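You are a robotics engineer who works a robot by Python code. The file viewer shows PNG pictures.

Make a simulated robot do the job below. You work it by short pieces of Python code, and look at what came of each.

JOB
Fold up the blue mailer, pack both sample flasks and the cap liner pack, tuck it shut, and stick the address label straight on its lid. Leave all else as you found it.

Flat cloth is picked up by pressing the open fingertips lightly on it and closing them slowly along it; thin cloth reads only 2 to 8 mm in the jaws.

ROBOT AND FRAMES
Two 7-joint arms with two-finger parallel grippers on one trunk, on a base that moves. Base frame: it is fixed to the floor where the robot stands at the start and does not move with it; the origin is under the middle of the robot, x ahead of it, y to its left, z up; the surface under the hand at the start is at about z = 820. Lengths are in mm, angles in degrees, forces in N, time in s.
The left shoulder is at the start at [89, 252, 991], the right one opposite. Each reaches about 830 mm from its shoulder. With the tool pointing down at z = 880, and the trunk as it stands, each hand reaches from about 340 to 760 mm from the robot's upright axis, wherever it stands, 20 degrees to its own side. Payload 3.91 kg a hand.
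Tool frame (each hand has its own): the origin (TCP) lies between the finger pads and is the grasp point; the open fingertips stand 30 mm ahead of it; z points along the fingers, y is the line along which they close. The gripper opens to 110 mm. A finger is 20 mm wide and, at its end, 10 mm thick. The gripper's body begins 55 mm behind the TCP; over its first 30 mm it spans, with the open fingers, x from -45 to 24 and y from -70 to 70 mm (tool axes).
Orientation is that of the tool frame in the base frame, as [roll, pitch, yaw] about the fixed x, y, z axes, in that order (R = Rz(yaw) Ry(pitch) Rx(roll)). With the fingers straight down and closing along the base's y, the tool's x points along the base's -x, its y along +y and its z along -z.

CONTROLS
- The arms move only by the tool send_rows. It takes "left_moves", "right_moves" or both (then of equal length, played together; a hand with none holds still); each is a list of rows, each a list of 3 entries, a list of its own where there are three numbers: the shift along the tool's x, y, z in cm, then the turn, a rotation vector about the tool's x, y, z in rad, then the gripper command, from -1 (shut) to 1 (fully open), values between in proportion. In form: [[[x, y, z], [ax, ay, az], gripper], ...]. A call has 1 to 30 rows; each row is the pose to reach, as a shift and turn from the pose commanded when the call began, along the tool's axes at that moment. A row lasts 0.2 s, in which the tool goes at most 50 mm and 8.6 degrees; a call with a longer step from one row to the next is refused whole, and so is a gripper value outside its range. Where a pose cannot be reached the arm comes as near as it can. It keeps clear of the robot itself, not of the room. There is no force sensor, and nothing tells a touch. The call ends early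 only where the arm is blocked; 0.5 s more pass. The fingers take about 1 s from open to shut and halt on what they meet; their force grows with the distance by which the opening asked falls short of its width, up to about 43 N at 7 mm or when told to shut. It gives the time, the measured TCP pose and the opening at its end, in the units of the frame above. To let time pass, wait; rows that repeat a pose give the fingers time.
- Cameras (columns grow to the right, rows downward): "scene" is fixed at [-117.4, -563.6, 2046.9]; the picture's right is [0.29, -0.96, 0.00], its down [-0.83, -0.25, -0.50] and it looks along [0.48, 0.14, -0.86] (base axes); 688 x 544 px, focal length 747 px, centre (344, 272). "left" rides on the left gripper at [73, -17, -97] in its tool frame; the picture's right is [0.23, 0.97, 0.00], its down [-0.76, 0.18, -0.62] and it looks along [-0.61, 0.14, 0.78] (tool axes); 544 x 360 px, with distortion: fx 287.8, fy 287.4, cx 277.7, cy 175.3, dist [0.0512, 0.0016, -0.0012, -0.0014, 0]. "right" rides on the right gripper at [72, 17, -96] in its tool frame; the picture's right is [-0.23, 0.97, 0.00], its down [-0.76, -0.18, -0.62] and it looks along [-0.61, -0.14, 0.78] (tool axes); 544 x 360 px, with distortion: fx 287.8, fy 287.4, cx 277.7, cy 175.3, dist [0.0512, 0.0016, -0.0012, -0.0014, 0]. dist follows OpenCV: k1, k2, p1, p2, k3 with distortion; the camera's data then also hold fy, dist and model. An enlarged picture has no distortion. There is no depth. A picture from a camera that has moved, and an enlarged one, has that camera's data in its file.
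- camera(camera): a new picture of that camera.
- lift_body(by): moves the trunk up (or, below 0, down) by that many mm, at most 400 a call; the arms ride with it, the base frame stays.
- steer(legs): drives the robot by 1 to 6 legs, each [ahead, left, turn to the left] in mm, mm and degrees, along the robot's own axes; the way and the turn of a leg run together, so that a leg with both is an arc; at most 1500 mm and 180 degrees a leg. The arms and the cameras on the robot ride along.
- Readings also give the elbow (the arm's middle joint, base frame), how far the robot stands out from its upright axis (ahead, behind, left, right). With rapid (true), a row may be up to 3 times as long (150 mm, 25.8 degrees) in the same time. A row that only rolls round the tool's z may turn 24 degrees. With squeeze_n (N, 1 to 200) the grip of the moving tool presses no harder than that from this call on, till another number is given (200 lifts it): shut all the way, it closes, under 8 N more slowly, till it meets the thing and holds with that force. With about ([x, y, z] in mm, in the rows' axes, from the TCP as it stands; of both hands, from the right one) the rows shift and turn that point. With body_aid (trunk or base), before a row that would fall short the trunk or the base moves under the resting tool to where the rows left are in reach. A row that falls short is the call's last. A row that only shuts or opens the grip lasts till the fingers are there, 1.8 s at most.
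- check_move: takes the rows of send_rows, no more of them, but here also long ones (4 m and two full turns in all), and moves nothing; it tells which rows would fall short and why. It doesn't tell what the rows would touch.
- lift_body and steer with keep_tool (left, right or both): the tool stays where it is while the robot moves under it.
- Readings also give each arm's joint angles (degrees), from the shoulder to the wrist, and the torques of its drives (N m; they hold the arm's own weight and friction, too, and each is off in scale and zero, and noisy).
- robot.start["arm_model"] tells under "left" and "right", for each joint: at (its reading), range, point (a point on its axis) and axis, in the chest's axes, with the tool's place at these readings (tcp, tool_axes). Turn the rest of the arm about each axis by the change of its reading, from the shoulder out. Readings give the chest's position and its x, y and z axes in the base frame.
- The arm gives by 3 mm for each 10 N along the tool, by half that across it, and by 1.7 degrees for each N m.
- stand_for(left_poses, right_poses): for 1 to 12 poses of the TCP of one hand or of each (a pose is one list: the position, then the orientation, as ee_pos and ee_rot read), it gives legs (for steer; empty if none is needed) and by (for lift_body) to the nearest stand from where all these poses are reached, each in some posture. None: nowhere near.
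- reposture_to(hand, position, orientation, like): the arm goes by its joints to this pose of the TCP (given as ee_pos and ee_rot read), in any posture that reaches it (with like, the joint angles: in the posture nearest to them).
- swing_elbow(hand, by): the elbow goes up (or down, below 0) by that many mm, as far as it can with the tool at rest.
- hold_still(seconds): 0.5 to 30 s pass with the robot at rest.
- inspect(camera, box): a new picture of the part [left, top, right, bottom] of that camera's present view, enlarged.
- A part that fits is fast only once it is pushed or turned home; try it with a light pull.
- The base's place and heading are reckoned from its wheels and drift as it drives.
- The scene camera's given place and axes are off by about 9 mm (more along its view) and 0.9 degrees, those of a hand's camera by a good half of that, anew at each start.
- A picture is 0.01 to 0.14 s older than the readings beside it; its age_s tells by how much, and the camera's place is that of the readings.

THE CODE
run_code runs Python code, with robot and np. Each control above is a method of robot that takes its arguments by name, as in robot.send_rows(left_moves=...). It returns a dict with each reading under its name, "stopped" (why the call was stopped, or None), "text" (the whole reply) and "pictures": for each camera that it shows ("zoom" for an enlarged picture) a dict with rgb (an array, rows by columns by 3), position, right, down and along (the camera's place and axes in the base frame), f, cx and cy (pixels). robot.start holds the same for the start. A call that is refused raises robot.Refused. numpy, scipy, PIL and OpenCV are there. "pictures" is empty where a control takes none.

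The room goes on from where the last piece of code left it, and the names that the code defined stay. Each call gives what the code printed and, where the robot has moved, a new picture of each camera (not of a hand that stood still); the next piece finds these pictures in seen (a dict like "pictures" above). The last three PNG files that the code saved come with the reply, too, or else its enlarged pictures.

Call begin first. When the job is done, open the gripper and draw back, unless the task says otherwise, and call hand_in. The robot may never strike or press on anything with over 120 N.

Request:
begin()

```text
The code runs in /workdir/runs/start0.
time: 0.0
left_ee_pos: [448.7, 356.7, 1059.5]
left_ee_rot: [-180.0, 0.2, -179.9]
left_grip_width: 110.1
left_joint angles: [17.3, 128.1, 40.8, 100.7, -51.5, 97.4, -146.9]
left_joint torques: [10.02, 5.9, 7.85, -4.26, -0.13, 0.02, 0.07]
left_elbow: [180.9, 500.9, 1190.9]
right_ee_pos: [324.0, -406.6, 1005.6]
right_ee_rot: [-179.9, -0.1, -180.0]
right_grip_width: 109.9
right_joint angles: [59.6, 111.7, 5.9, 125.4, -55.4, 101.3, -144.5]
right_joint torques: [4.54, 10.49, 6.37, -3.38, -0.06, 0.06, 0.04]
right_elbow: [64.4, -559.2, 1118.7]
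trunk travel left (down, up): [-250.0, 264.0]
robot x, y, heading: [-1.1, -0.8, 0.2]
stands out: [500.0, 321.0, 583.0, 639.0]
chest position: [73.7, 0.0, 1002.8]
chest axes: [[0.8068, 0.0, -0.5908], [0.0, 1.0, 0.0], [0.5908, 0.0, 0.8068]]
at 0 s; pictures: scene, right, left
```

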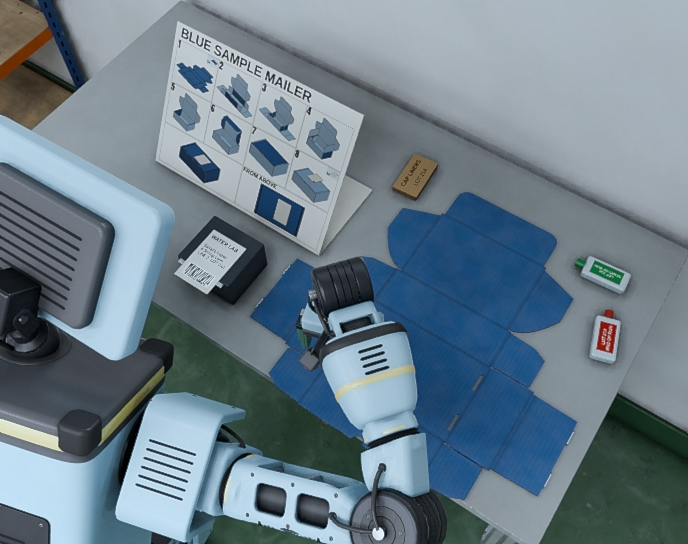

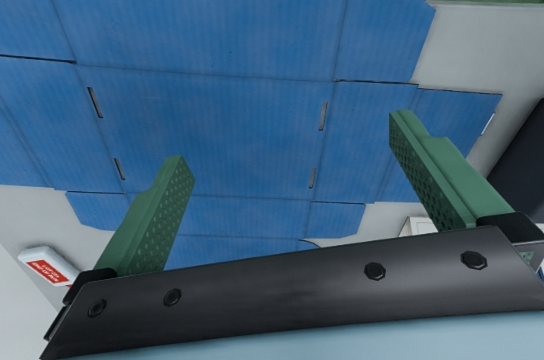

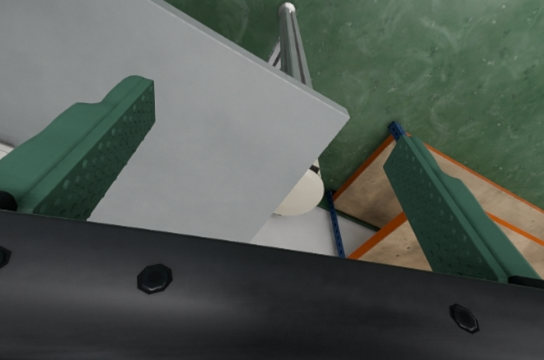

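```python
from PIL import Image
import json
r=robot.inspect(camera="scene", box=[150,10,380,260])
print(r['text'])
Image.fromarray(r['pictures']['zoom']['rgb']).save('z1.png')
print(r['pictures']['zoom']['rgb'].shape)
r=robot.inspect(camera="scene", box=[160,190,300,320])
Image.fromarray(r['pictures']['zoom']['rgb']).save('z2.png')
r=robot.inspect(camera="scene", box=[380,140,660,380])
Image.fromarray(r['pictures']['zoom']['rgb']).save('z3.png')
print(robot.start.keys())
print(robot.start['arm_model'])
```

```text
2.18 times; it has an f, cx and cy of its own
(544, 688, 3)
dict_keys(['stopped', 'text', 'time', 'left_ee_pos', 'left_ee_rot', 'left_grip_width', 'left_joint angles', 'left_joint torques', 'left_elbow', 'right_ee_pos', 'right_ee_rot', 'right_grip_width', 'right_joint angles', 'right_joint torques', 'right_elbow', 'trunk travel left (down, up)', 'robot x, y, heading', 'stands out', 'chest position', 'chest axes', 'pictures', 'arm_model'])
{'left': {'at': [17.32, 128.07, 40.76, 100.67, -51.47, 97.38, -146.85], 'range': [[-66.0, 170.0], [-23.0, 147.0], [-147.0, 147.0], [2.0, 144.0], [-164.0, 164.0], [-115.0, 115.0], [-172.0, 172.0]], 'point': [[20.0, 182.0, 0.0], [20.0, 252.0, 0.0], [1.7, 330.6, 58.8], [-24.0, 501.9, 217.4], [32.2, 469.7, 297.2], [156.3, 356.6, 421.4], [188.8, 356.6, 377.1]], 'axis': [[0.0, -1.0, 0.0], [0.9546, 0.0, 0.2978], [0.1836, -0.7873, -0.5886], [0.8008, 0.467, -0.3749], [-0.5942, 0.5414, -0.5949], [0.4402, 0.8379, 0.3228], [-0.5913, 0.0, 0.8065]], 'slides': [False, False, False, False, False, False, False], 'tcp': [268.6, 356.6, 268.2], 'tool_axes': [[-0.8065, -0.0011, -0.5913], [-0.0008, 1.0, -0.0007], [0.5913, 0.0, -0.8065]]}, 'right': {'at': [59.61, 111.71, 5.93, 125.44, -55.41, 101.32, -144.49], 'range': [[-66.0, 170.0], [-23.0, 147.0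], [-147.0, 147.0], [2.0, 144.0], [-164.0, 164.0], [-115.0, 115.0], [-172.0, 172.0]], 'point': [[20.0, -182.0, 0.0], [20.0, -252.0, 0.0], [-11.9, -344.8, 18.7], [-73.6, -560.0, 89.5], [-22.2, -526.1, 171.8], [88.0, -407.0, 303.4], [120.5, -407.0, 259.0]], 'axis': [[0.0, -1.0, 0.0], [-0.5059, 0.0, -0.8626], [-0.3191, -0.929, 0.1872], [-0.8494, 0.368, 0.3783], [0.5275, 0.5698, 0.6301], [-0.4688, 0.8138, -0.3435], [0.5912, 0.0002, -0.8066]], 'slides': [False, False, False, False, False, False, False], 'tcp': [200.3, -407.0, 150.1], 'tool_axes': [[-0.8066, -0.0004, -0.5912], [-0.0004, 1.0, -0.0001], [0.5912, 0.0002, -0.8066]]}}
at 0 s; pictures: z1.png, z2.png, z3.png
```

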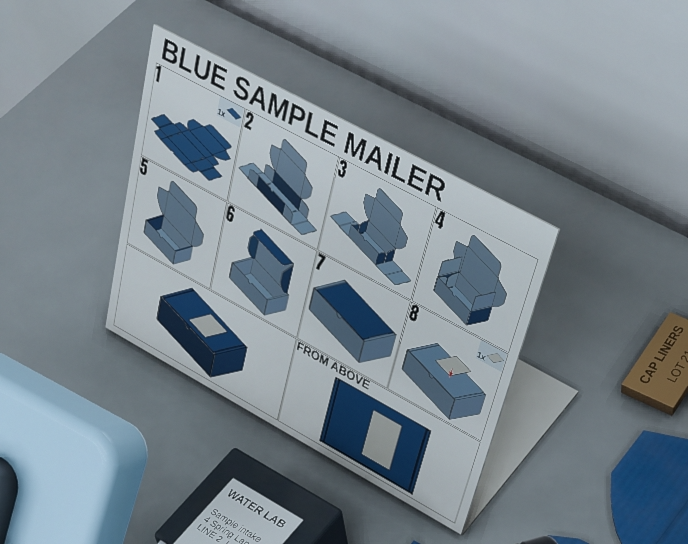

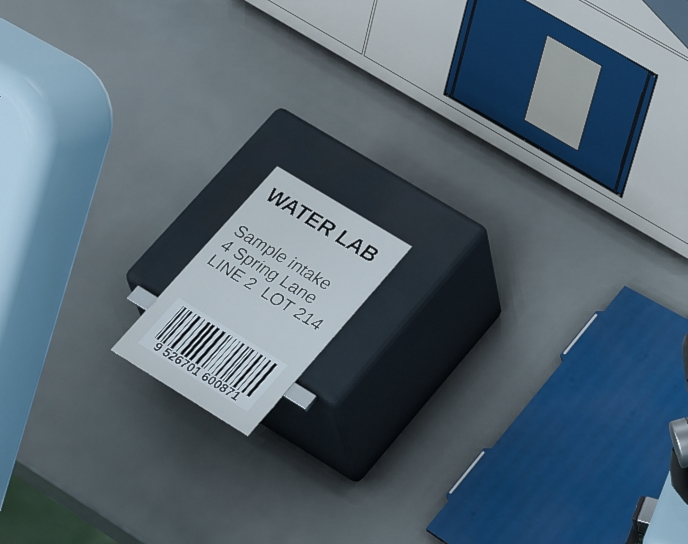

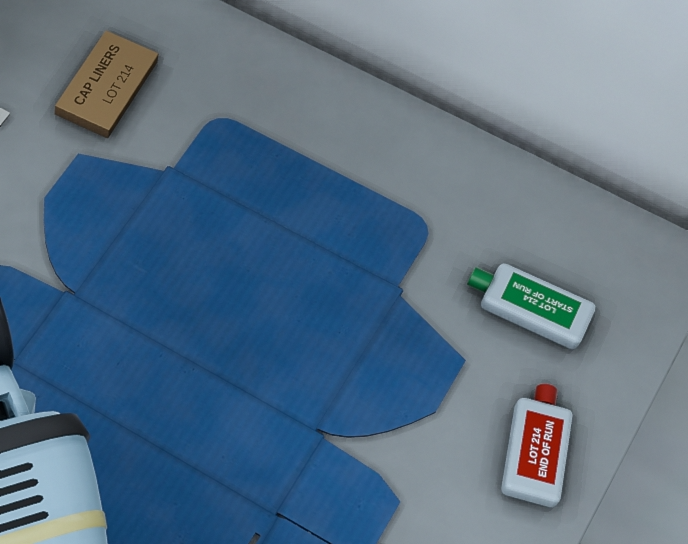

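```python
def zoom(box,name,cam="scene"):
    r=robot.inspect(camera=cam, box=[int(b) for b in box])
    p=r['pictures']['zoom']
    Image.fromarray(p['rgb']).save(name)
    return p
zoom([165,35,275,125],'z1.png')
zoom([245,70,355,160],'z2.png')
zoom([160,85,270,185],'z3.png')
```

```text
at 0 s; pictures: z1.png, z2.png, z3.png
```

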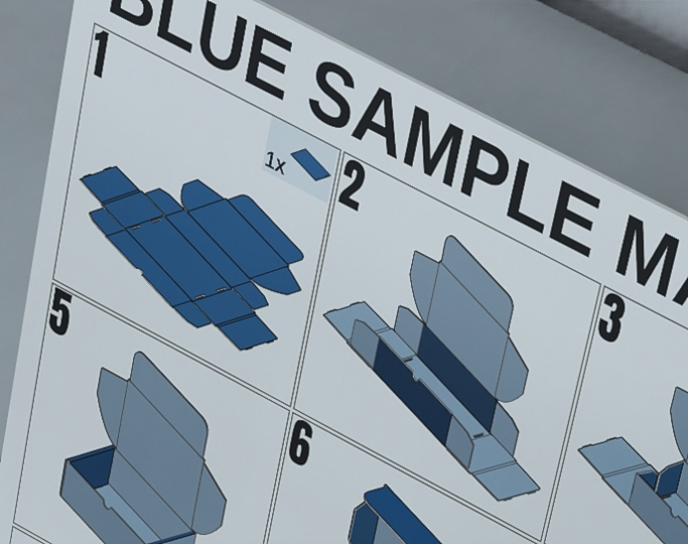

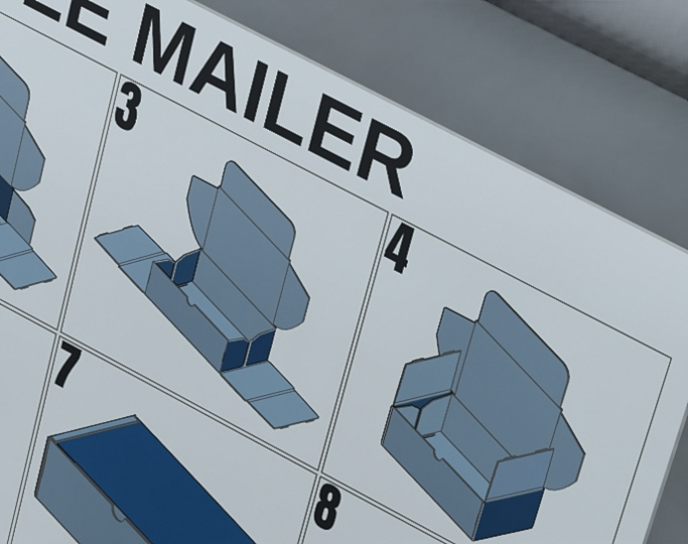

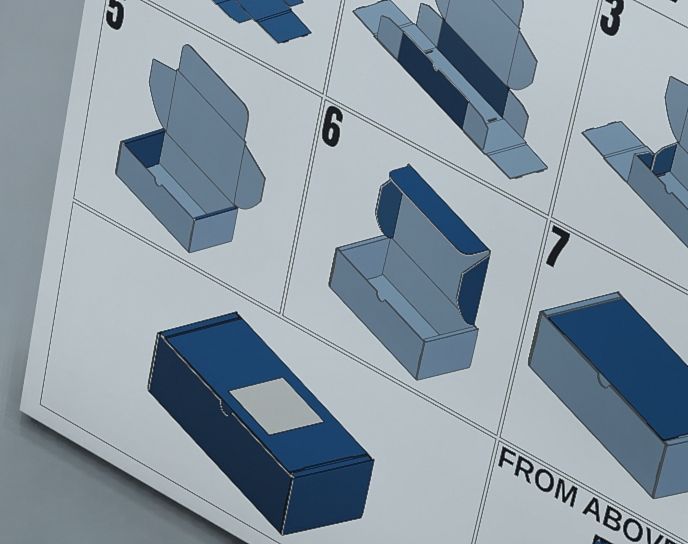

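```python
zoom([240,125,350,245],'z1.png')
zoom([200,105,290,185],'z2.png')
zoom([235,240,600,510],'z3.png')
```

```text
at 0 s; pictures: z1.png, z2.png, z3.png
```

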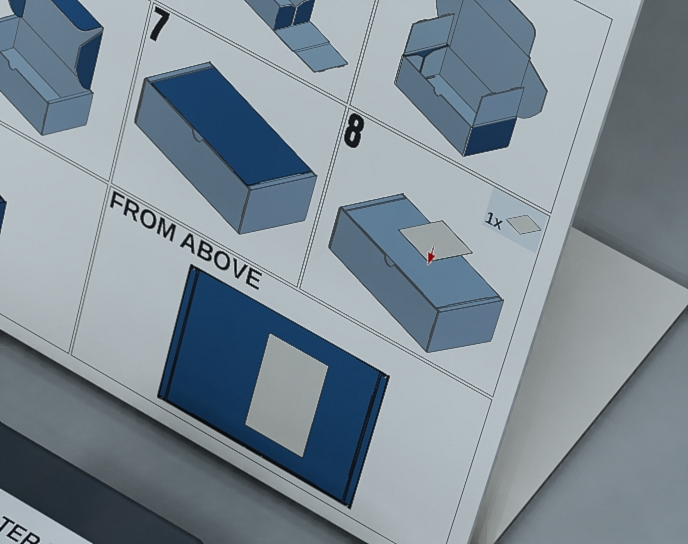

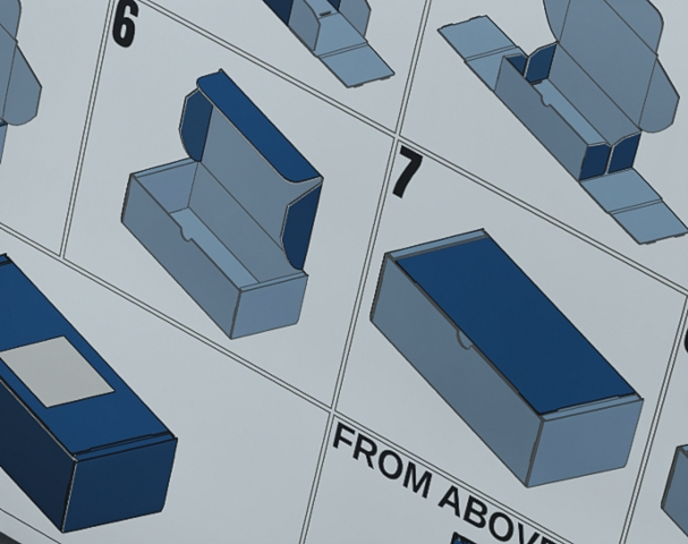

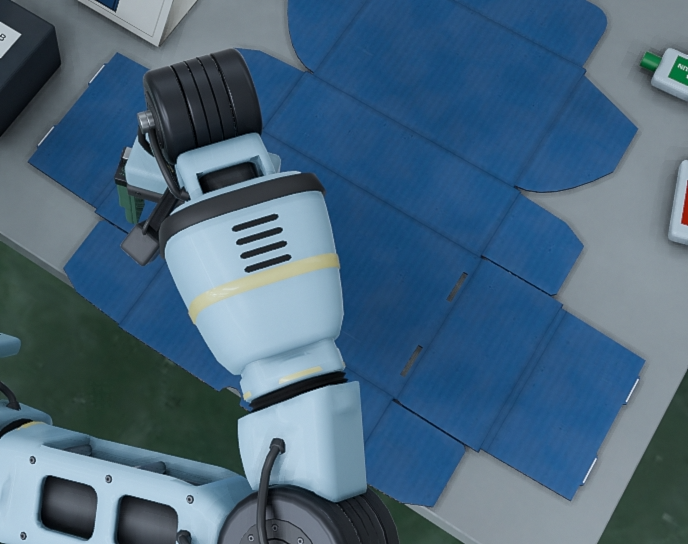

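```python
import numpy as np, cv2
from scipy.spatial.transform import Rotation as Rot, Slerp
np.set_printoptions(precision=1,suppress=True,linewidth=160)
def ray(p,u,v):
    if 'dist' in p and p['dist'] is not None:
        K=np.array([[p['f'],0,p['cx']],[0,p.get('fy',p['f']),p['cy']],[0,0,1.]])
        x,y=cv2.undistortPoints(np.array([[[u,v]]],float),K,np.array(p['dist'],float))[0,0]
    else:
        x,y=(u-p['cx'])/p['f'],(v-p['cy'])/p.get('fy',p['f'])
    d=np.array(p['along'])+x*np.array(p['right'])+y*np.array(p['down'])
    return np.array(p['position'],float),d/np.linalg.norm(d)
def onz(p,u,v,z=820):
    o,d=ray(p,u,v); return o+d*(z-o[2])/d[2]
def proj(p,X):
    X=np.atleast_2d(np.array(X,float))-np.array(p['position'])
    c=np.stack([X@np.array(p['right']),X@np.array(p['down']),X@np.array(p['along'])],1)
    K=np.array([[p['f'],0,p['cx']],[0,p.get('fy',p['f']),p['cy']],[0,0,1.]])
    dist=np.array(p['dist'],float) if p.get('dist') is not None else np.zeros(5)
    return cv2.projectPoints(c,np.zeros(3),np.zeros(3),K,dist)[0][:,0]
S0=robot.start['pictures']['scene']
print({k:v for k,v in S0.items() if k!='rgb'})
print({k:v for k,v in robot.start['pictures']['right'].items() if k!='rgb'})
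for n,(u,v) in dict(tblfrontA=(160,307),tblfrontB=(480,510),tblFR=(540,543),tblBR=(686,248),tblBL=(182,1),tblL=(35,128),inL1=(297,259),inL2=(251,317),inR1=(577,421),inR2=(538,495),tuckL=(462,192),tuckR=(556,237),liner=(415,175),green=(604,273),red=(604,338),label=(210,262)).items():
    print(n,onz(S0,u,v))
def ortho(p,x0,x1,y0,y1,z=820,s=1.0):
    # picture with up=+x, left=+y
    xs=np.arange(x1,x0,-1/s); ys=np.arange(y1,y0,-1/s)
    XX,YY=np.meshgrid(xs,ys,indexing='ij')
    P=np.stack([XX.ravel(),YY.ravel(),np.full(XX.size,z)],1)
    uv=proj(p,P).astype(np.float32)
    return cv2.remap(np.ascontiguousarray(p['rgb']),uv[:,0].reshape(XX.shape),uv[:,1].reshape(XX.shape),cv2.INTER_CUBIC)
def grid(im,x0,x1,y0,y1,s,step=50):
    im=im.copy()
    for x in np.arange(np.ceil(x0/step)*step,x1,step):
        r_=int((x1-x)*s); cv2.line(im,(0,r_),(12,r_),(255,255,0),1); cv2.putText(im,str(int(x)),(13,r_+4),0,0.35,(255,255,0),1)
        for y in np.arange(np.ceil(y0/step)*step,y1,step):
            c_=int((y1-y)*s); cv2.drawMarker(im,(c_,r_),(255,255,0),0,5,1)
    for y in np.arange(np.ceil(y0/step)*step,y1,step):
        c_=int((y1-y)*s); cv2.putText(im,str(int(y)),(c_-14,12),0,0.35,(255,255,0),1)
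    return im
Image.fromarray(grid(ortho(S0,0,1000,-1000,300,820,0.8),0,1000,-1000,300,0.8,100)).save('o.png')
```

```text
{'position': array([-117.4, -563.6, 2046.9]), 'right': array([ 0.3, -1. ,  0. ]), 'down': array([-0.8, -0.2, -0.5]), 'along': array([ 0.5,  0.1, -0.9]), 'f': 747.3, 'cx': 344.0, 'cy': 272.0, 'age_s': 0.085}
{'position': array([ 251.1, -389. , 1101.3]), 'right': array([0.2, 1. , 0. ]), 'down': array([ 0.8, -0.2,  0.6]), 'along': array([ 0.6, -0.1, -0.8]), 'f': 287.8, 'cx': 277.7, 'cy': 175.3, 'fy': 287.4, 'dist': array([ 0.1,  0. , -0. , -0. ,  0. ]), 'model': 'radial', 'age_s': 0.033}
tblfrontA [400.  -53.7 820. ]
tblfrontB [ 208.3 -693.9  820. ]
tblFR [ 185.4 -794.1  820. ]
tblBR [ 810.5 -978.1  820. ]
tblBL [1182.9  232.5  820. ]
tblL [722.3 378.  820. ]
inL1 [ 571.2 -263.8  820. ]
inL2 [ 428.7 -222.3  820. ]
inR1 [ 401.2 -822.9  820. ]
inR2 [ 258.5 -779.2  820. ]
tuckL [ 817.8 -534.1  820. ]
tuckR [ 763.8 -733.   820. ]
liner [ 832.5 -432.4  820. ]
green [ 708.5 -832.5  820. ]
red [ 571.4 -848.6  820. ]
label [ 517.1 -106.2  820. ]
at 0 s; pictures: o.png
```

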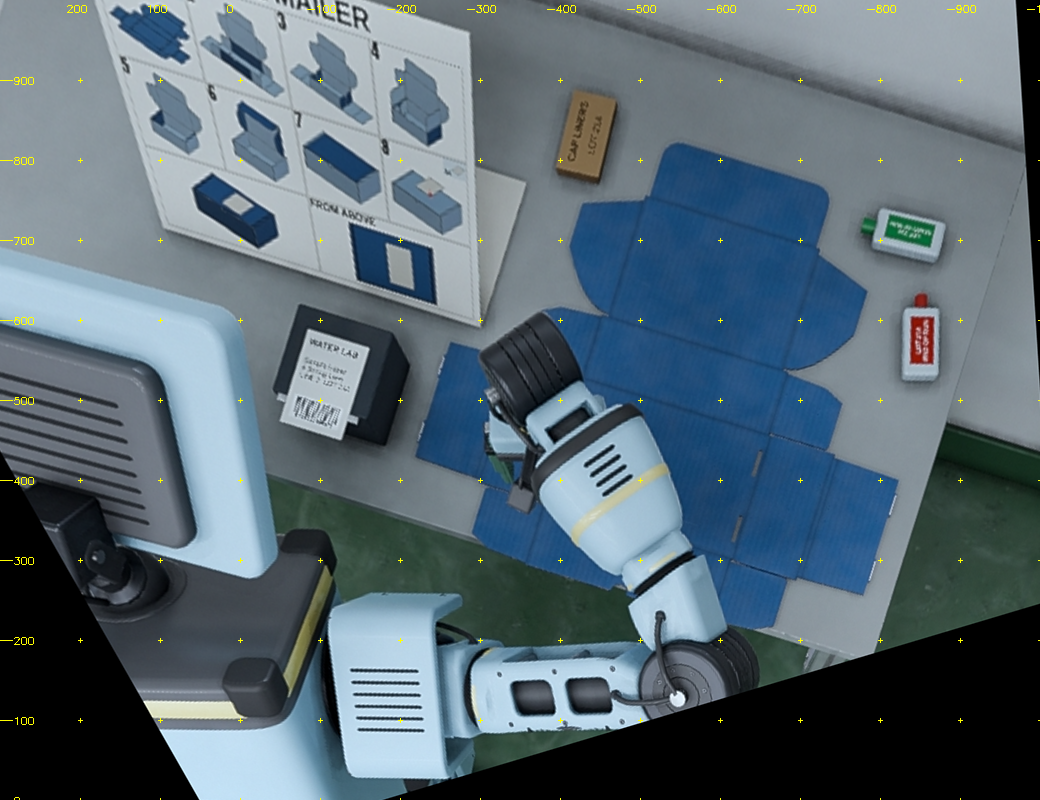

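```python
import time
def Rm(rpy): return Rot.from_euler('xyz',rpy,degrees=True).as_matrix()
def rpy(R): return Rot.from_matrix(R).as_euler('xyz',degrees=True)
ST=dict(robot.start)
CMD={}; GR={'left':1.0,'right':1.0}
def upd(r):
    for k,v in r.items():
        if k not in('pictures',): ST[k]=v
def meas(h): return np.array(ST[h+'_ee_pos'],float),Rm(ST[h+'_ee_rot'])
def sync(h=None):
    for hh in ([h] if h else ['left','right']): CMD[hh]=meas(hh)
sync()
def g_of(w): return float(np.clip(w/55.0-1,-1,1))
def rows_for(h,poses):
    p0,R0=CMD[h]; rows=[]
    for p,R,g in poses:
        rows.append([list(map(float,R0.T@(p-p0)/10)),list(map(float,Rot.from_matrix(R0.T@R).as_rotvec())),float(g)])
    return rows
def nsteps(a,b,v,w):
    return max(1,int(np.ceil(max(np.linalg.norm(b[0]-a[0])/v,np.degrees(Rot.from_matrix(a[1].T@b[1]).magnitude())/w)-1e-6)))
def interp(a,b,n,g):
    rv=Rot.from_matrix(a[1].T@b[1]).as_rotvec()
    return [(a[0]+(b[0]-a[0])*i/n,a[1]@Rot.from_rotvec(rv*i/n).as_matrix(),g) for i in range(1,n+1)]
def play(L=None,R=None,quiet=False,**kw):
    seq={h:s for h,s in(('left',L),('right',R)) if s}
    n=max(len(s) for s in seq.values())
    for h in seq: seq[h]=list(seq[h])+[seq[h][-1]]*(n-len(seq[h]))
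    for i in range(0,n,30):
        args={h+'_moves':rows_for(h,s[i:i+30]) for h,s in seq.items()}
        r=robot.send_rows(**args,**kw); upd(r)
        for h,s in seq.items():
            e=s[i:i+30][-1]; CMD[h]=(np.array(e[0],float),e[1]); GR[h]=e[2]
        if r['stopped']:
            print('STOPPED',r['stopped'])
            for h in seq: sync(h)
            return r
    return r
r=play(R=interp(CMD['right'],(np.array([330,-250,1120.]),CMD['right'][1]),6,1))
print(r['text'])
```

```text
time: 1.7
left_ee_pos: [448.7, 356.8, 1059.6]
left_ee_rot: [-180.0, 0.2, -179.9]
left_grip_width: 110.1
left_joint angles: [17.3, 128.1, 40.8, 100.7, -51.5, 97.4, -146.9]
left_joint torques: [9.89, 5.9, 7.75, -4.04, -0.1, -0.05, 0.04]
left_elbow: [180.9, 500.9, 1190.9]
right_ee_pos: [330.7, -250.0, 1121.2]
right_ee_rot: [-179.8, -0.1, -180.0]
right_grip_width: 109.9
right_joint angles: [36.2, 138.0, 41.8, 113.8, -30.2, 96.3, -133.4]
right_joint torques: [5.78, 5.06, 4.07, -5.57, -0.15, -0.02, 0.06]
right_elbow: [113.8, -462.4, 1250.4]
right joints allow a turn about the tool's z of: [10.0, -60.0]
trunk travel left (down, up): [-250.0, 264.0]
robot x, y, heading: [-1.1, -0.7, 0.2]
stands out: [500.0, 321.0, 582.0, 539.0]
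chest position: [73.7, 0.1, 1002.8]
chest axes: [[0.8068, 0.0, -0.5908], [0.0, 1.0, 0.0], [0.5908, 0.0, 0.8068]]
at 2 s; pictures: scene, right
```

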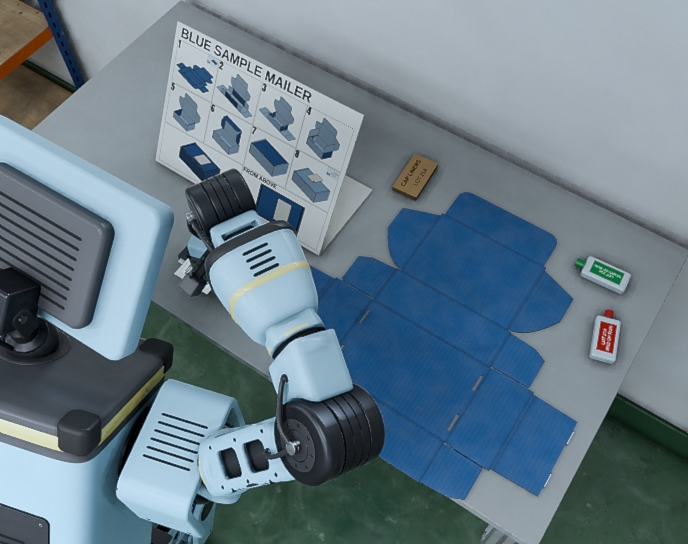

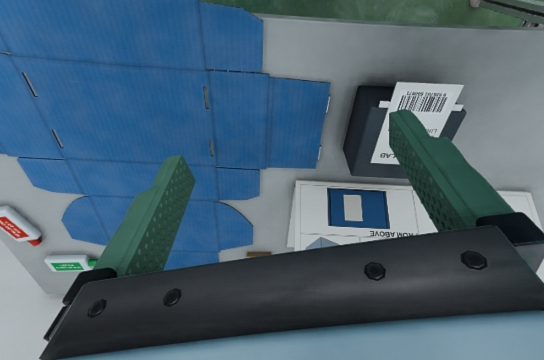

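```python
TH=np.radians(-16.5); ORG=np.array([415.,-522.,0])
def Rz(a): return Rot.from_euler('z',a,degrees=True).as_matrix()
FR={'th':-16.5,'org':np.array([415.,-522.,0])}
def T2B(P): return np.array(P,float)@Rz(FR['th']).T+FR['org']
def B2T(P): return (np.array(P,float)-FR['org'])@Rz(FR['th'])
def orthoT(p,x0,x1,y0,y1,z=820,s=1.0,step=50,g=True):
    xs=x1-np.arange(int((x1-x0)*s))/s; ys=y1-np.arange(int((y1-y0)*s))/s
    XX,YY=np.meshgrid(xs,ys,indexing='ij')
    P=T2B(np.stack([XX.ravel(),YY.ravel(),np.full(XX.size,z)],1))
    uv=proj(p,P).astype(np.float32)
    bad=((P-p['position'])@p['along'])<10
    uv[bad]=-100
    im=cv2.remap(np.ascontiguousarray(p['rgb']),uv[:,0].reshape(XX.shape),uv[:,1].reshape(XX.shape),cv2.INTER_CUBIC)
    return grid(im,x0,x1,y0,y1,s,step) if g else im
def save(im,n): Image.fromarray(im).save(n)
def gain(im,g=1.6): return np.clip(255*(im/255.)**(1/g),0,255).astype(np.uint8)
pz=zoom([235,170,640,520],'t.png')
save(gain(orthoT(pz,-180,430,-400,340,820,1.5),1.3),'o1.png')
pr=robot.camera(camera='right')['pictures']['right']
save(gain(orthoT(pr,-180,430,-400,340,820,1.5),1.3),'o2.png')
```

```text
at 2 s; pictures: t.png, o1.png, o2.png
```

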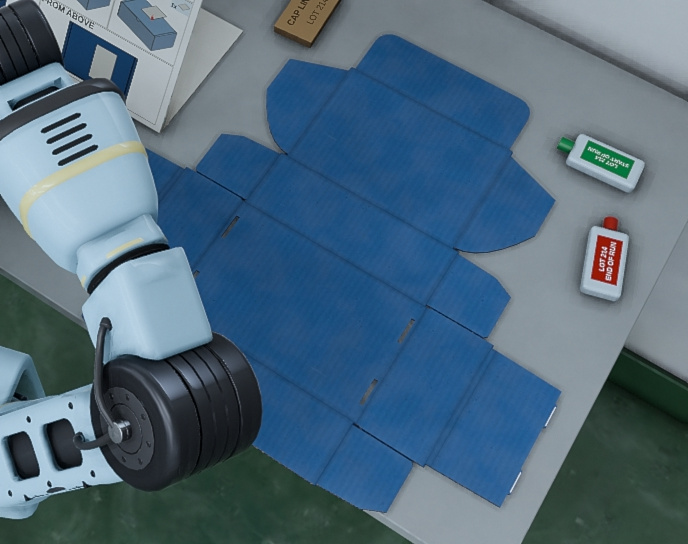

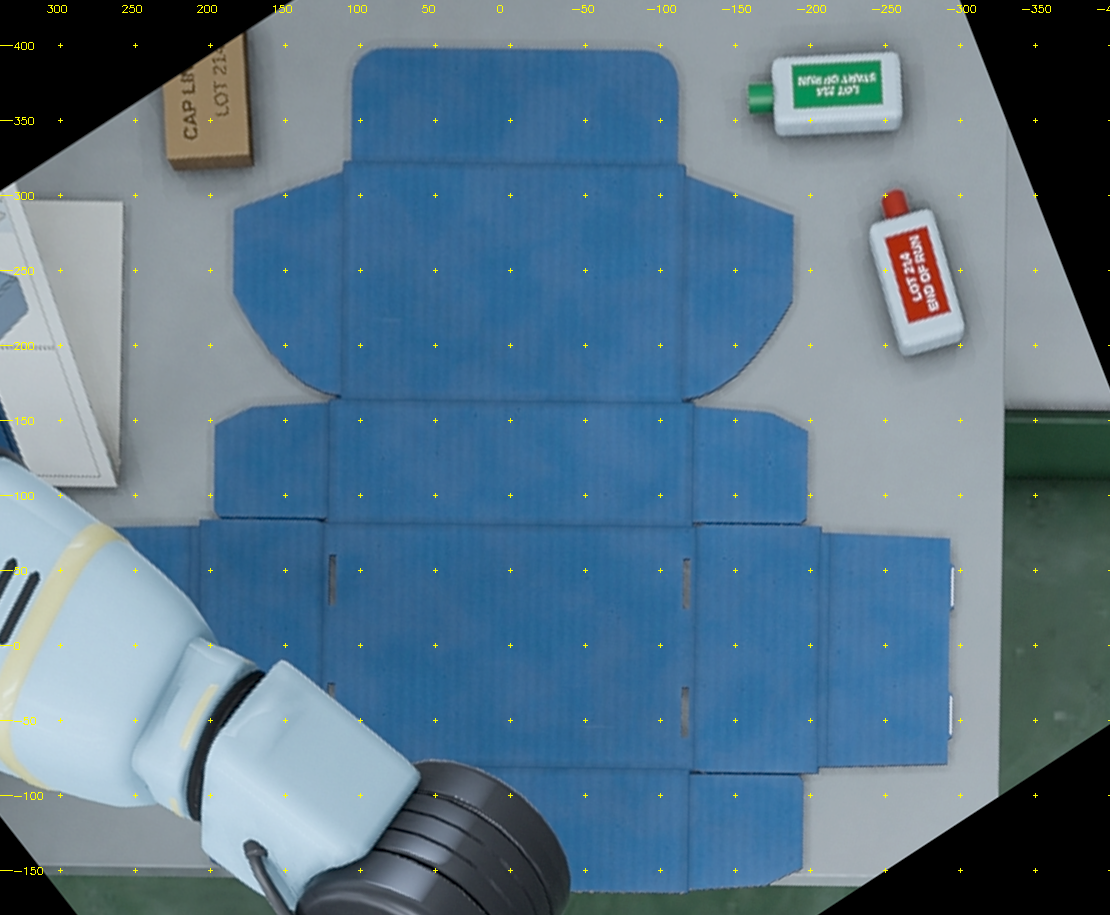

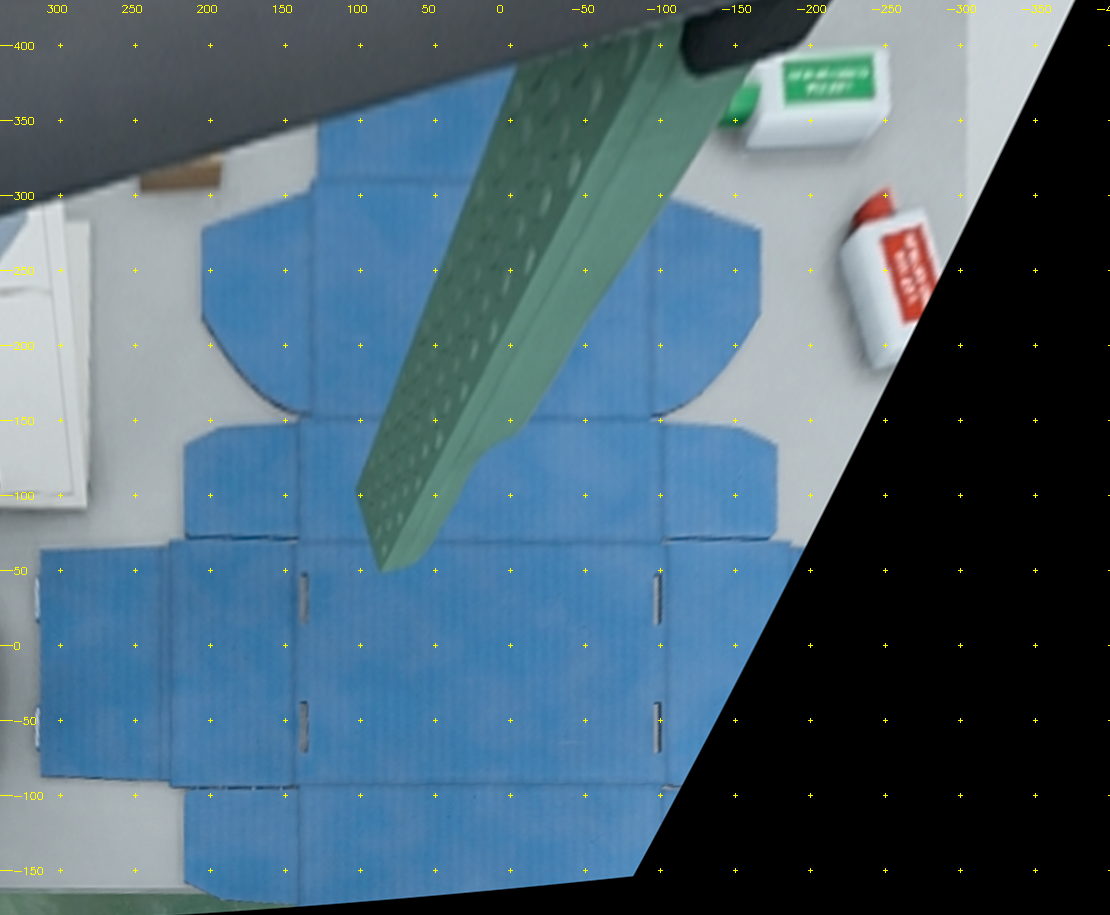

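```python
FR['org']=T2B([-11,19,0])
print(FR)
tgt=T2B([-570,30,0]); print(tgt)
x,y,hd=ST['robot x, y, heading']
d=Rz(-16.5).T@(tgt-np.array([x,y,0])); print(d)
r=robot.steer(legs=[[0,0,-16.5-hd],[float(d[0]),float(d[1]),0]]); upd(r); sync(); print(r['text'])
```

```text
{'th': -16.5, 'org': array([ 409.8, -500.7,    0. ])}
[-128.2 -310.     0. ]
[ -34.  -332.7    0. ]
time: 6.4
left_ee_pos: [406.0, -89.2, 1060.6]
left_ee_rot: [-180.0, 0.0, 163.9]
left_grip_width: 110.1
left_joint angles: [17.3, 128.1, 40.8, 100.7, -51.5, 97.4, -146.9]
left_joint torques: [9.84, 6.1, 7.71, -4.25, -0.17, 0.02, 0.07]
left_elbow: [192.4, 126.0, 1194.4]
right_ee_pos: [123.0, -639.5, 1120.3]
right_ee_rot: [180.0, 0.1, 163.8]
right_grip_width: 109.9
right_joint angles: [36.2, 138.0, 41.7, 113.8, -30.2, 96.1, -133.4]
right_joint torques: [5.8, 5.07, 4.2, -5.68, -0.07, 0.03, 0.04]
right_elbow: [-147.0, -781.8, 1253.0]
trunk travel left (down, up): [-250.0, 264.0]
robot x, y, heading: [-129.6, -308.4, -16.2]
stands out: [500.0, 321.0, 582.0, 540.0]
chest position: [-55.3, -326.2, 1003.9]
chest axes: [[0.7746, -0.2259, -0.5907], [0.2802, 0.96, 0.0002], [0.567, -0.1657, 0.8069]]
at 6 s; pictures: scene, right, left
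```

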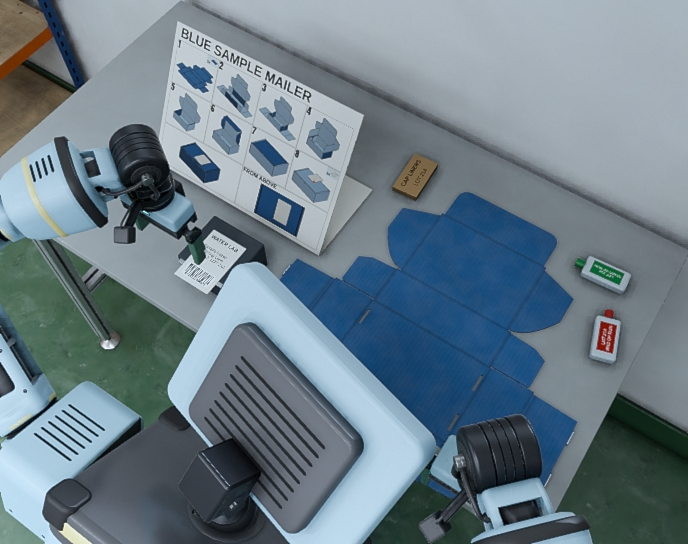

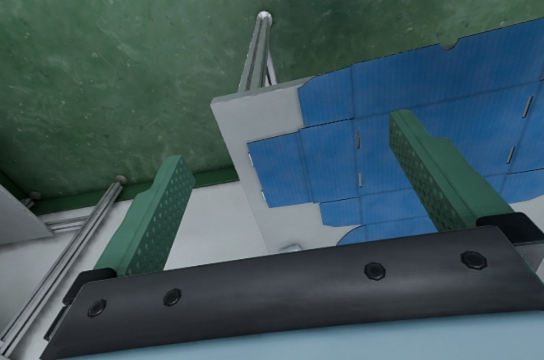

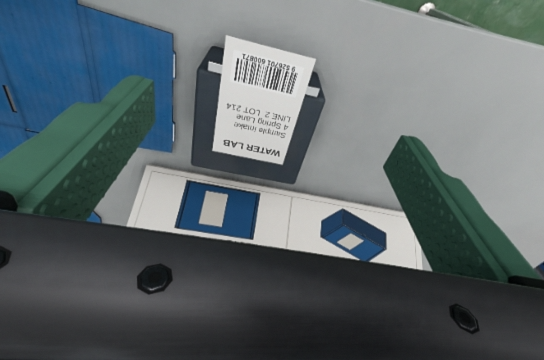

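```python
from scipy.optimize import least_squares
AM=robot.start['arm_model']
def chest():
    return np.array(ST['chest position'],float),np.array(ST['chest axes'],float).T
def fk(h,q,ch=None,pts=False):
    m=AM[h]; R=np.eye(3); t=np.zeros(3); P=[]
    for i in range(7):
        ax=np.array(m['axis'][i]); ax=ax/np.linalg.norm(ax); p=np.array(m['point'][i])
        P.append(R@p+t)
        Ri=cv2.Rodrigues(ax*np.radians(q[i]-m['at'][i]))[0]
        t=R@(p-Ri@p)+t; R=R@Ri
    c,C=ch or chest()
    pos=C@(R@np.array(m['tcp'])+t)+c; RR=C@R@np.array(m['tool_axes']).T
    if pts: return pos,RR,np.array(P)@C.T+c
    return pos,RR
for h in('left','right'):
    p,R_,P=fk(h,ST[h+'_joint angles'],pts=True); print(p,ST[h+'_ee_pos'],rpy(R_)); print(B2T(P))
def ik(h,p,R,q0,ch=None,w=0.02):
    lo,hi=np.array(AM[h]['range']).T
    q0=np.clip(np.array(q0,float),lo+2.01,hi-2.01)
    def f(q):
        a,B=fk(h,q,ch); return np.r_[a-p,200*Rot.from_matrix(B.T@R).as_rotvec(),w*(q-q0)]
    s=least_squares(f,q0,bounds=(lo+2,hi-2),max_nfev=40)
    return s.x,np.linalg.norm(s.fun[:6])
def ori(z,x):
    z=np.array(z,float); z/=np.linalg.norm(z); x=np.array(x,float); x=x-z*(x@z); x/=np.linalg.norm(x)
    return np.stack([x,np.cross(z,x),z],1)
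DOWN=ori([0,0,-1],[-1,0,0])
def Rx(a): return Rot.from_euler('x',a,degrees=True).as_matrix()
def Ry(a): return Rot.from_euler('y',a,degrees=True).as_matrix()
def toB(p,R): return T2B(p),Rz(FR['th'])@R
def cur(h): 
    p,R=CMD[h]; return B2T(p),Rz(FR['th']).T@R
def curm(h): 
    p,R=meas(h); return B2T(p),Rz(FR['th']).T@R
def tip(h,m=True):
    p,R=curm(h) if m else cur(h); return p+30*R[:,2]
def path(h,wps,v=35,w=7,start=None):
    # wps: list of (tcp_T,R_T[,width])
    a=start or CMD[h]; out=[]; g=GR[h]
    for wp in wps:
        b=toB(wp[0],wp[1])
        if len(wp)>2 and wp[2] is not None: g=g_of(wp[2])
        out+=interp(a,b,nsteps(a,b,v,w),g); a=b
    return out
def stat():
    for h in('left','right'):
        p,R=curm(h); pc,Rc=cur(h)
        print(h,'tcp',p,'tip',tip(h),'err',p-pc,'aerr',np.degrees(Rot.from_matrix(R@Rc.T).as_rotvec()),'w',ST[h+'_grip_width'],'q',np.array(ST[h+'_joint angles']))
def go(h,*wps,v=35,w=7,**kw):
    s=path(h,wps,v,w)
    return play(**{'L' if h=='left' else 'R':s},**kw)
def go2(lw,rw,v=35,w=7,**kw):
    return play(L=path('left',lw,v,w),R=path('right',rw,v,w),**kw)
stat()
go2([([-40,190,1040],DOWN)],[([-40,-170,1040],DOWN)])
stat()
```

```text
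[ 404.6  -89.2 1061.7] [406.0, -89.2, 1060.6] [179.9   0.  163.7]
[[-480.1  217.2  992.1]
 [-480.4  287.2  992.1]
 [-460.7  365.9 1050.4]
 [-388.4  537.4 1193.7]
 [-295.8  505.4 1224.9]
 [-122.   392.8 1251.7]
 [-121.9  392.9 1196.7]]
[ 121.9 -638.6 1121.4] [123.0, -639.5, 1120.3] [180.    0.1 163.7]
[[-478.7 -146.8  992. ]
 [-478.4 -216.8  992. ]
 [-478.1 -283.6 1066.3]
 [-455.1 -424.6 1252.7]
 [-379.1 -365.7 1289.1]
 [-237.  -214.2 1311.5]
 [-237.  -214.1 1256.5]]
left tcp [-120.6  393.4 1060.6] tip [-120.6  393.4 1030.6] err [0. 0. 0.] aerr [0. 0. 0.] w 110.1 q [  17.3  128.1   40.8  100.7  -51.5   97.4 -146.9]
right tcp [-235.6 -214.6 1120.3] tip [-235.6 -214.6 1090.3] err [0. 0. 0.] aerr [0. 0. 0.] w 109.9 q [  36.2  138.    41.7  113.8  -30.2   96.1 -133.4]
left tcp [ -51.5  207.6 1041.1] tip [ -51.5  207.5 1011.1] err [-11.5  17.6   1.1] aerr [-0.2 -0.1 -0. ] w 110.1 q [ -23.5  146.6   88.2   89.8  -64.2  104.5 -121. ]
right tcp [ -40.3 -172.6 1037.4] tip [ -40.4 -172.6 1007.4] err [-0.3 -2.6 -2.6] aerr [ 0.   0.2 -0.2] w 109.9 q [  -5.8  147.    60.    88.8  -51.3   91.9 -133.9]
at 9 s; pictures: scene, right, left
```

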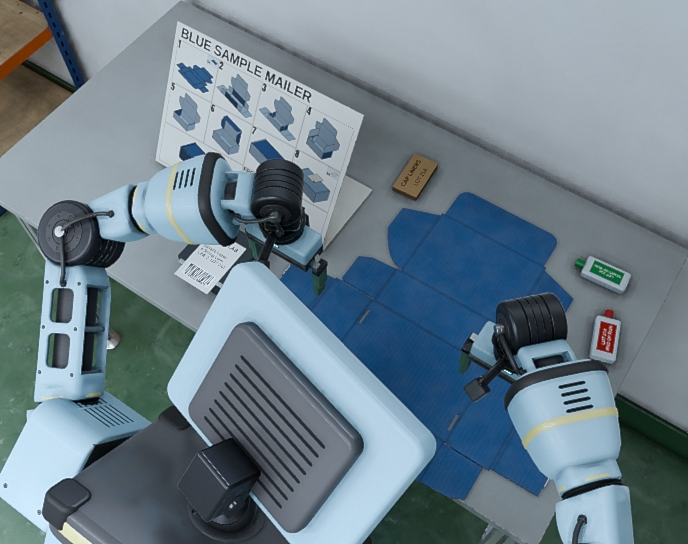

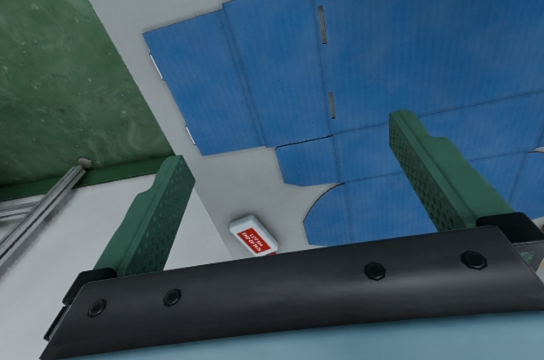

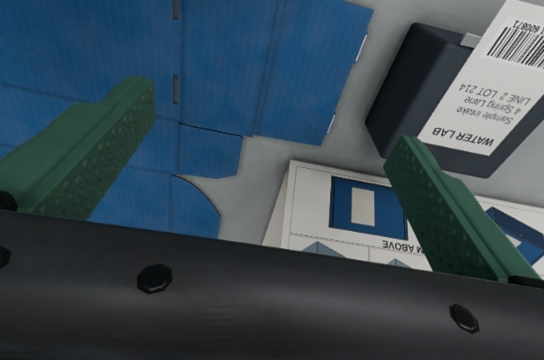

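```python
print(ST['text'])
r=robot.lift_body(by=200,keep_tool='both'); upd(r); sync(); print(r['text'])
for h in('left','right'):
    p,R_,P=fk(h,ST[h+'_joint angles'],pts=True); print(B2T(P))
stat()
```

```text
time: 8.6
left_ee_pos: [419.4, -287.0, 1041.1]
left_ee_rot: [-179.8, 0.1, 163.5]
left_grip_width: 110.1
left_joint angles: [-23.5, 146.6, 88.2, 89.8, -64.2, 104.5, -121.0]
left_joint torques: [16.14, 0.1, 8.13, -2.54, -0.02, -0.03, 0.03]
left_elbow: [319.6, -6.3, 1138.9]
left hand out of reach, approached as far as the arm can: row 7 (row 7: joint 2 at its end (1 is at the shoulder); short by 20.0 mm and 0.0 degrees)
right_ee_pos: [322.2, -654.7, 1037.4]
right_ee_rot: [-180.0, -0.2, 163.3]
right_grip_width: 109.9
right_joint angles: [-5.8, 147.0, 60.0, 88.8, -51.3, 91.9, -133.9]
right_joint torques: [16.38, 1.7, 6.85, -3.62, -0.13, -0.04, 0.05]
right_elbow: [43.0, -781.5, 1200.7]
left joints allow a turn about the tool's z of: [50.0, -290.0]
right joints allow a turn about the tool's z of: [300.0, -40.0]
trunk travel left (down, up): [-250.0, 264.0]
robot x, y, heading: [-129.6, -308.5, -16.2]
stands out: [580.0, 321.0, 478.0, 492.0]
chest position: [-55.2, -326.4, 1004.4]
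chest axes: [[0.7751, -0.2262, -0.5899], [0.2801, 0.96, 0.0], [0.5663, -0.1653, 0.8075]]
time: 12.3
left_ee_pos: [418.7, -286.2, 1039.1]
left_ee_rot: [-179.8, 0.0, 163.4]
left_grip_width: 110.1
left_joint angles: [-54.3, 145.9, 74.8, 94.5, -77.8, 82.5, -122.4]
left_joint torques: [18.04, -0.29, 9.61, -1.0, -0.13, 0.04, 0.09]
left_elbow: [309.2, 1.3, 1262.8]
right_ee_pos: [322.3, -654.4, 1037.1]
right_ee_rot: [-180.0, -0.2, 163.3]
right_grip_width: 109.9
right_joint angles: [-42.0, 146.7, 55.6, 93.1, -67.0, 71.9, -130.5]
right_joint torques: [18.86, 0.64, 7.71, -2.15, 0.05, 0.07, 0.0]
right_elbow: [59.1, -791.5, 1313.8]
trunk travel left (down, up): [-450.0, 64.0]
robot x, y, heading: [-129.7, -308.5, -16.2]
stands out: [580.0, 280.0, 488.0, 494.0]
chest position: [-98.4, -314.4, 1200.5]
chest axes: [[0.8994, -0.2625, -0.3495], [0.2801, 0.96, 0.0], [0.3355, -0.0979, 0.9369]]
[[-522.2  216.3 1193.5]
 [-522.5  286.3 1193.5]
 [-443.   342.6 1215.2]
 [-239.6  450.1 1262.7]
 [-162.3  382.7 1256.3]
 [ -51.6  207.5 1229.7]
 [ -51.6  207.3 1174.7]]
[[-520.7 -147.7 1193.5]
 [-520.5 -217.7 1193.5]
 [-446.2 -272.2 1232.1]
 [-253.3 -378.6 1313.4]
 [-169.  -323.  1293.8]
 [ -39.8 -172.4 1228.6]
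 [ -39.9 -172.4 1173.6]]
left tcp [ -52.4  208.1 1039.1] tip [ -52.4  208.  1009.1] err [0. 0. 0.] aerr [0. 0. 0.] w 110.1 q [ -54.3  145.9   74.8   94.5  -77.8   82.5 -122.4]
right tcp [ -40.3 -172.3 1037.1] tip [ -40.4 -172.3 1007.1] err [0. 0. 0.] aerr [0. 0. 0.] w 109.9 q [ -42.   146.7   55.6   93.1  -67.    71.9 -130.5]
at 12 s; pictures: scene
```

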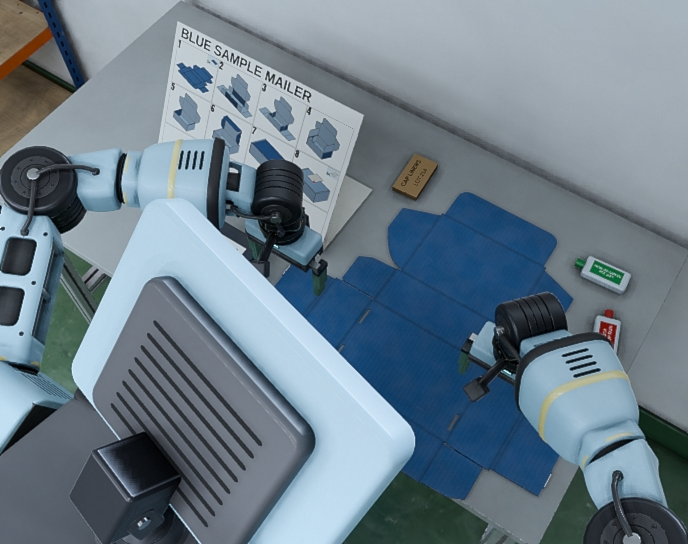

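```python
rng=np.random.default_rng(0)
def margin(h,q):
    lo,hi=np.array(AM[h]['range']).T; return np.min(np.minimum(q-lo,hi-q))
def allik(h,p,R,n=30,ch=None,show=True):
    lo,hi=np.array(AM[h]['range']).T; out=[]
    pb,Rb=toB(p,R)
    for i in range(n):
        q,e=ik(h,pb,Rb,rng.uniform(lo,hi),ch,w=0.001)
        if e<1: out.append((margin(h,q),q,B2T(fk(h,q,ch,True)[2][3])))
    out.sort(key=lambda a:-a[0])
    if show:
        for m,q,e in out[:show if show is not True else 8]: print('  m%.0f'%m,q,'elbow',e)
    return out
t=time.time()
for p in([0,0,860],[-40,-172,1037],[160,0,860],[0,120,900]):
    print(p); allik('right',p,DOWN)
print(time.time()-t)
```

```text
[0, 0, 860]
  m30 [  97.7    7.3  -95.1   60.9  -97.9   78.1 -124.8] elbow [-195.3 -229.2 1117.4]
  m30 [  97.9    7.3  -95.4   60.9  -97.7   78.  -124.8] elbow [-195.2 -229.2 1118.1]
  m27 [ 88.4   6.7 -77.2  61.   66.1 -87.8  52.5] elbow [-208.5 -226.4 1074.2]
  m22 [  83.3    5.1  -67.1   60.9 -123.3   92.8 -130.3] elbow [-218.1 -218.3 1051.4]
  m18 [ 78.4   2.5 -57.   61.   46.9 -97.5  46.1] elbow [-229.1 -206.  1030.5]
  m17 [ 78.4   2.5 -56.9  61.   46.8 -97.5  46. ] elbow [-229.2 -205.9 1030.3]
  m17 [ 77.6   2.  -55.2  61.   45.1 -98.2  45.3] elbow [-231.  -203.4 1027.2]
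  m16 [ 115.1   -0.  -130.7   61.   117.1  -58.    51.6] elbow [-187.3 -193.4 1201. ]
[-40, -172, 1037]
  m32 [ 131.7   36.1 -115.    93.2  106.8  -77.5   51.7] elbow [-249.8 -390.9 1285.1]
  m26 [ 118.9   39.   -96.4   93.2  -83.5   88.6 -126. ] elbow [-244.8 -402.8 1231. ]
  m24 [116.   39.2 -92.2  93.2  94.3 -91.1  54.2] elbow [-244.  -403.6 1219. ]
  m24 [115.8  39.2 -91.9  93.2  94.2 -91.2  54.2] elbow [-243.9 -403.6 1218.2]
  m22 [ 138.3   33.  -125.2   93.2  113.3  -71.2   49.3] elbow [-253.2 -377.3 1314.9]
  m21 [ 113.    39.2  -88.    93.2  -87.8   93.5 -125.7] elbow [-243.1 -403.5 1207. ]
  m20 [111.4  39.1 -85.7  93.2  91.  -94.9  54.4] elbow [-242.7 -403.3 1200.5]
  m19 [109.8  39.  -83.4  93.2  89.8 -96.2  54.4] elbow [-242.3 -402.8 1193.8]
[160, 0, 860]
[0, 120, 900]
  m7 [ 99.6 -15.7 -91.1  34.6  82.5 -82.5  51.1] elbow [-214.3  -97.7 1134.1]
  m7 [ 100.   -15.7  -92.2   34.5  -96.3   82.1 -129. ] elbow [-214.1  -97.5 1135.7]
  m7 [ 100.4  -15.7  -93.5   34.5  -94.9   81.6 -128.9] elbow [-213.9  -97.4 1137.3]
  m7 [100.9 -15.7 -95.   34.6  86.7 -81.1  51.2] elbow [-213.5  -97.4 1139.3]
  m7 [ 97.4 -15.8 -84.4  34.6  75.3 -84.8  50.6] elbow [-216.2  -97.4 1125.6]
  m7 [  97.2  -15.8  -83.9   34.5 -105.2   85.  -129.5] elbow [-216.5  -97.1 1125. ]
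  m7 [ 96.7 -15.8 -82.5  34.6  73.3 -85.4  50.4] elbow [-216.9  -97.1 1123.2]
  m7 [ 96.3 -15.9 -81.4  34.6  72.1 -85.8  50.3] elbow [-217.3  -96.9 1121.8]
20.13025164604187
at 12 s; pictures: none, as the robot has not moved
```

```python
def play(L=None,R=None,**kw):
    seq={h:s for h,s in(('left',L),('right',R)) if s}
    n=max(len(s) for s in seq.values())
    for h in seq: seq[h]=list(seq[h])+[seq[h][-1]]*(n-len(seq[h]))
    for i in range(0,n,30):
        args={h+'_moves':rows_for(h,s[i:i+30]) for h,s in seq.items()}
        r=robot.send_rows(**args,**kw); upd(r)
        for h,s in seq.items():
            e=s[i:i+30][-1]; CMD[h]=(np.array(e[0],float),e[1]); GR[h]=e[2]
        odd=[l for l in r['text'].split('\n') if not any(l.startswith(k) for k in('time','left_','right_','trunk travel','robot x','stands','chest','left joints allow','right joints allow'))]
        if r['stopped'] or odd:
            print('!!',r['stopped'],odd)
            if r['stopped'] or any(('short' in l or 'reach' in l or 'block' in l) for l in odd):
                for h in seq: sync(h)
                raise RuntimeError('move ended early')
    return r
def repost(h,p,R,like):
    pb,Rb=toB(p,R)
    r=robot.reposture_to(hand=h,position=list(map(float,pb)),orientation=list(map(float,rpy(Rb))),like=list(map(float,like))); upd(r); sync(h); return r
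go2([([-220,430,1080],DOWN)],[([-220,-380,1080],DOWN)])
stat()
for h,p in(('right',[-220,-380,1080]),('left',[-220,430,1080])):
    q,e=ik(h,*toB(p,DOWN),[115,60,-100,110,-80,85,-125]); print(q,e)
    try: repost(h,p,DOWN,q)
    except robot.Refused as ex: print(ex)
stat()
```

```text
left tcp [-218.8  431.4 1083.8] tip [-218.7  431.3 1053.8] err [1.2 1.4 3.8] aerr [-0.2 -0.1 -0.1] w 110.1 q [ -37.9   96.8   72.2  125.7  -79.    98.8 -137.6]
right tcp [-218.7 -377.8 1079.5] tip [-218.7 -377.7 1049.5] err [ 1.3  2.2 -0.5] aerr [ 0.2 -0.1  0.3] w 109.9 q [ -15.7   94.7   48.9  124.9  -79.6   97.8 -141.2]
[ 125.6   86.6  -90.7  124.9  -80.9  101.2 -140.5] 0.004338199991022552
[ 127.3   83.8  -89.9  126.4  -79.1  101.6 -136.5] 0.003959333059133026
left tcp [-219.6  429.8 1080.4] tip [-219.7  429.6 1050.4] err [0. 0. 0.] aerr [0. 0. 0.] w 110.1 q [ -57.    96.1   95.3  126.3  -78.8  102.3 -136.3]
right tcp [-219.6 -379.4 1079.6] tip [-219.5 -379.4 1049.6] err [-1.  -0.6 -3.6] aerr [ 0.   0.3 -0.1] w 109.9 q [ -26.6   93.5   64.   125.   -79.   101.1 -140.6]
at 28 s; pictures: scene, right, left
```

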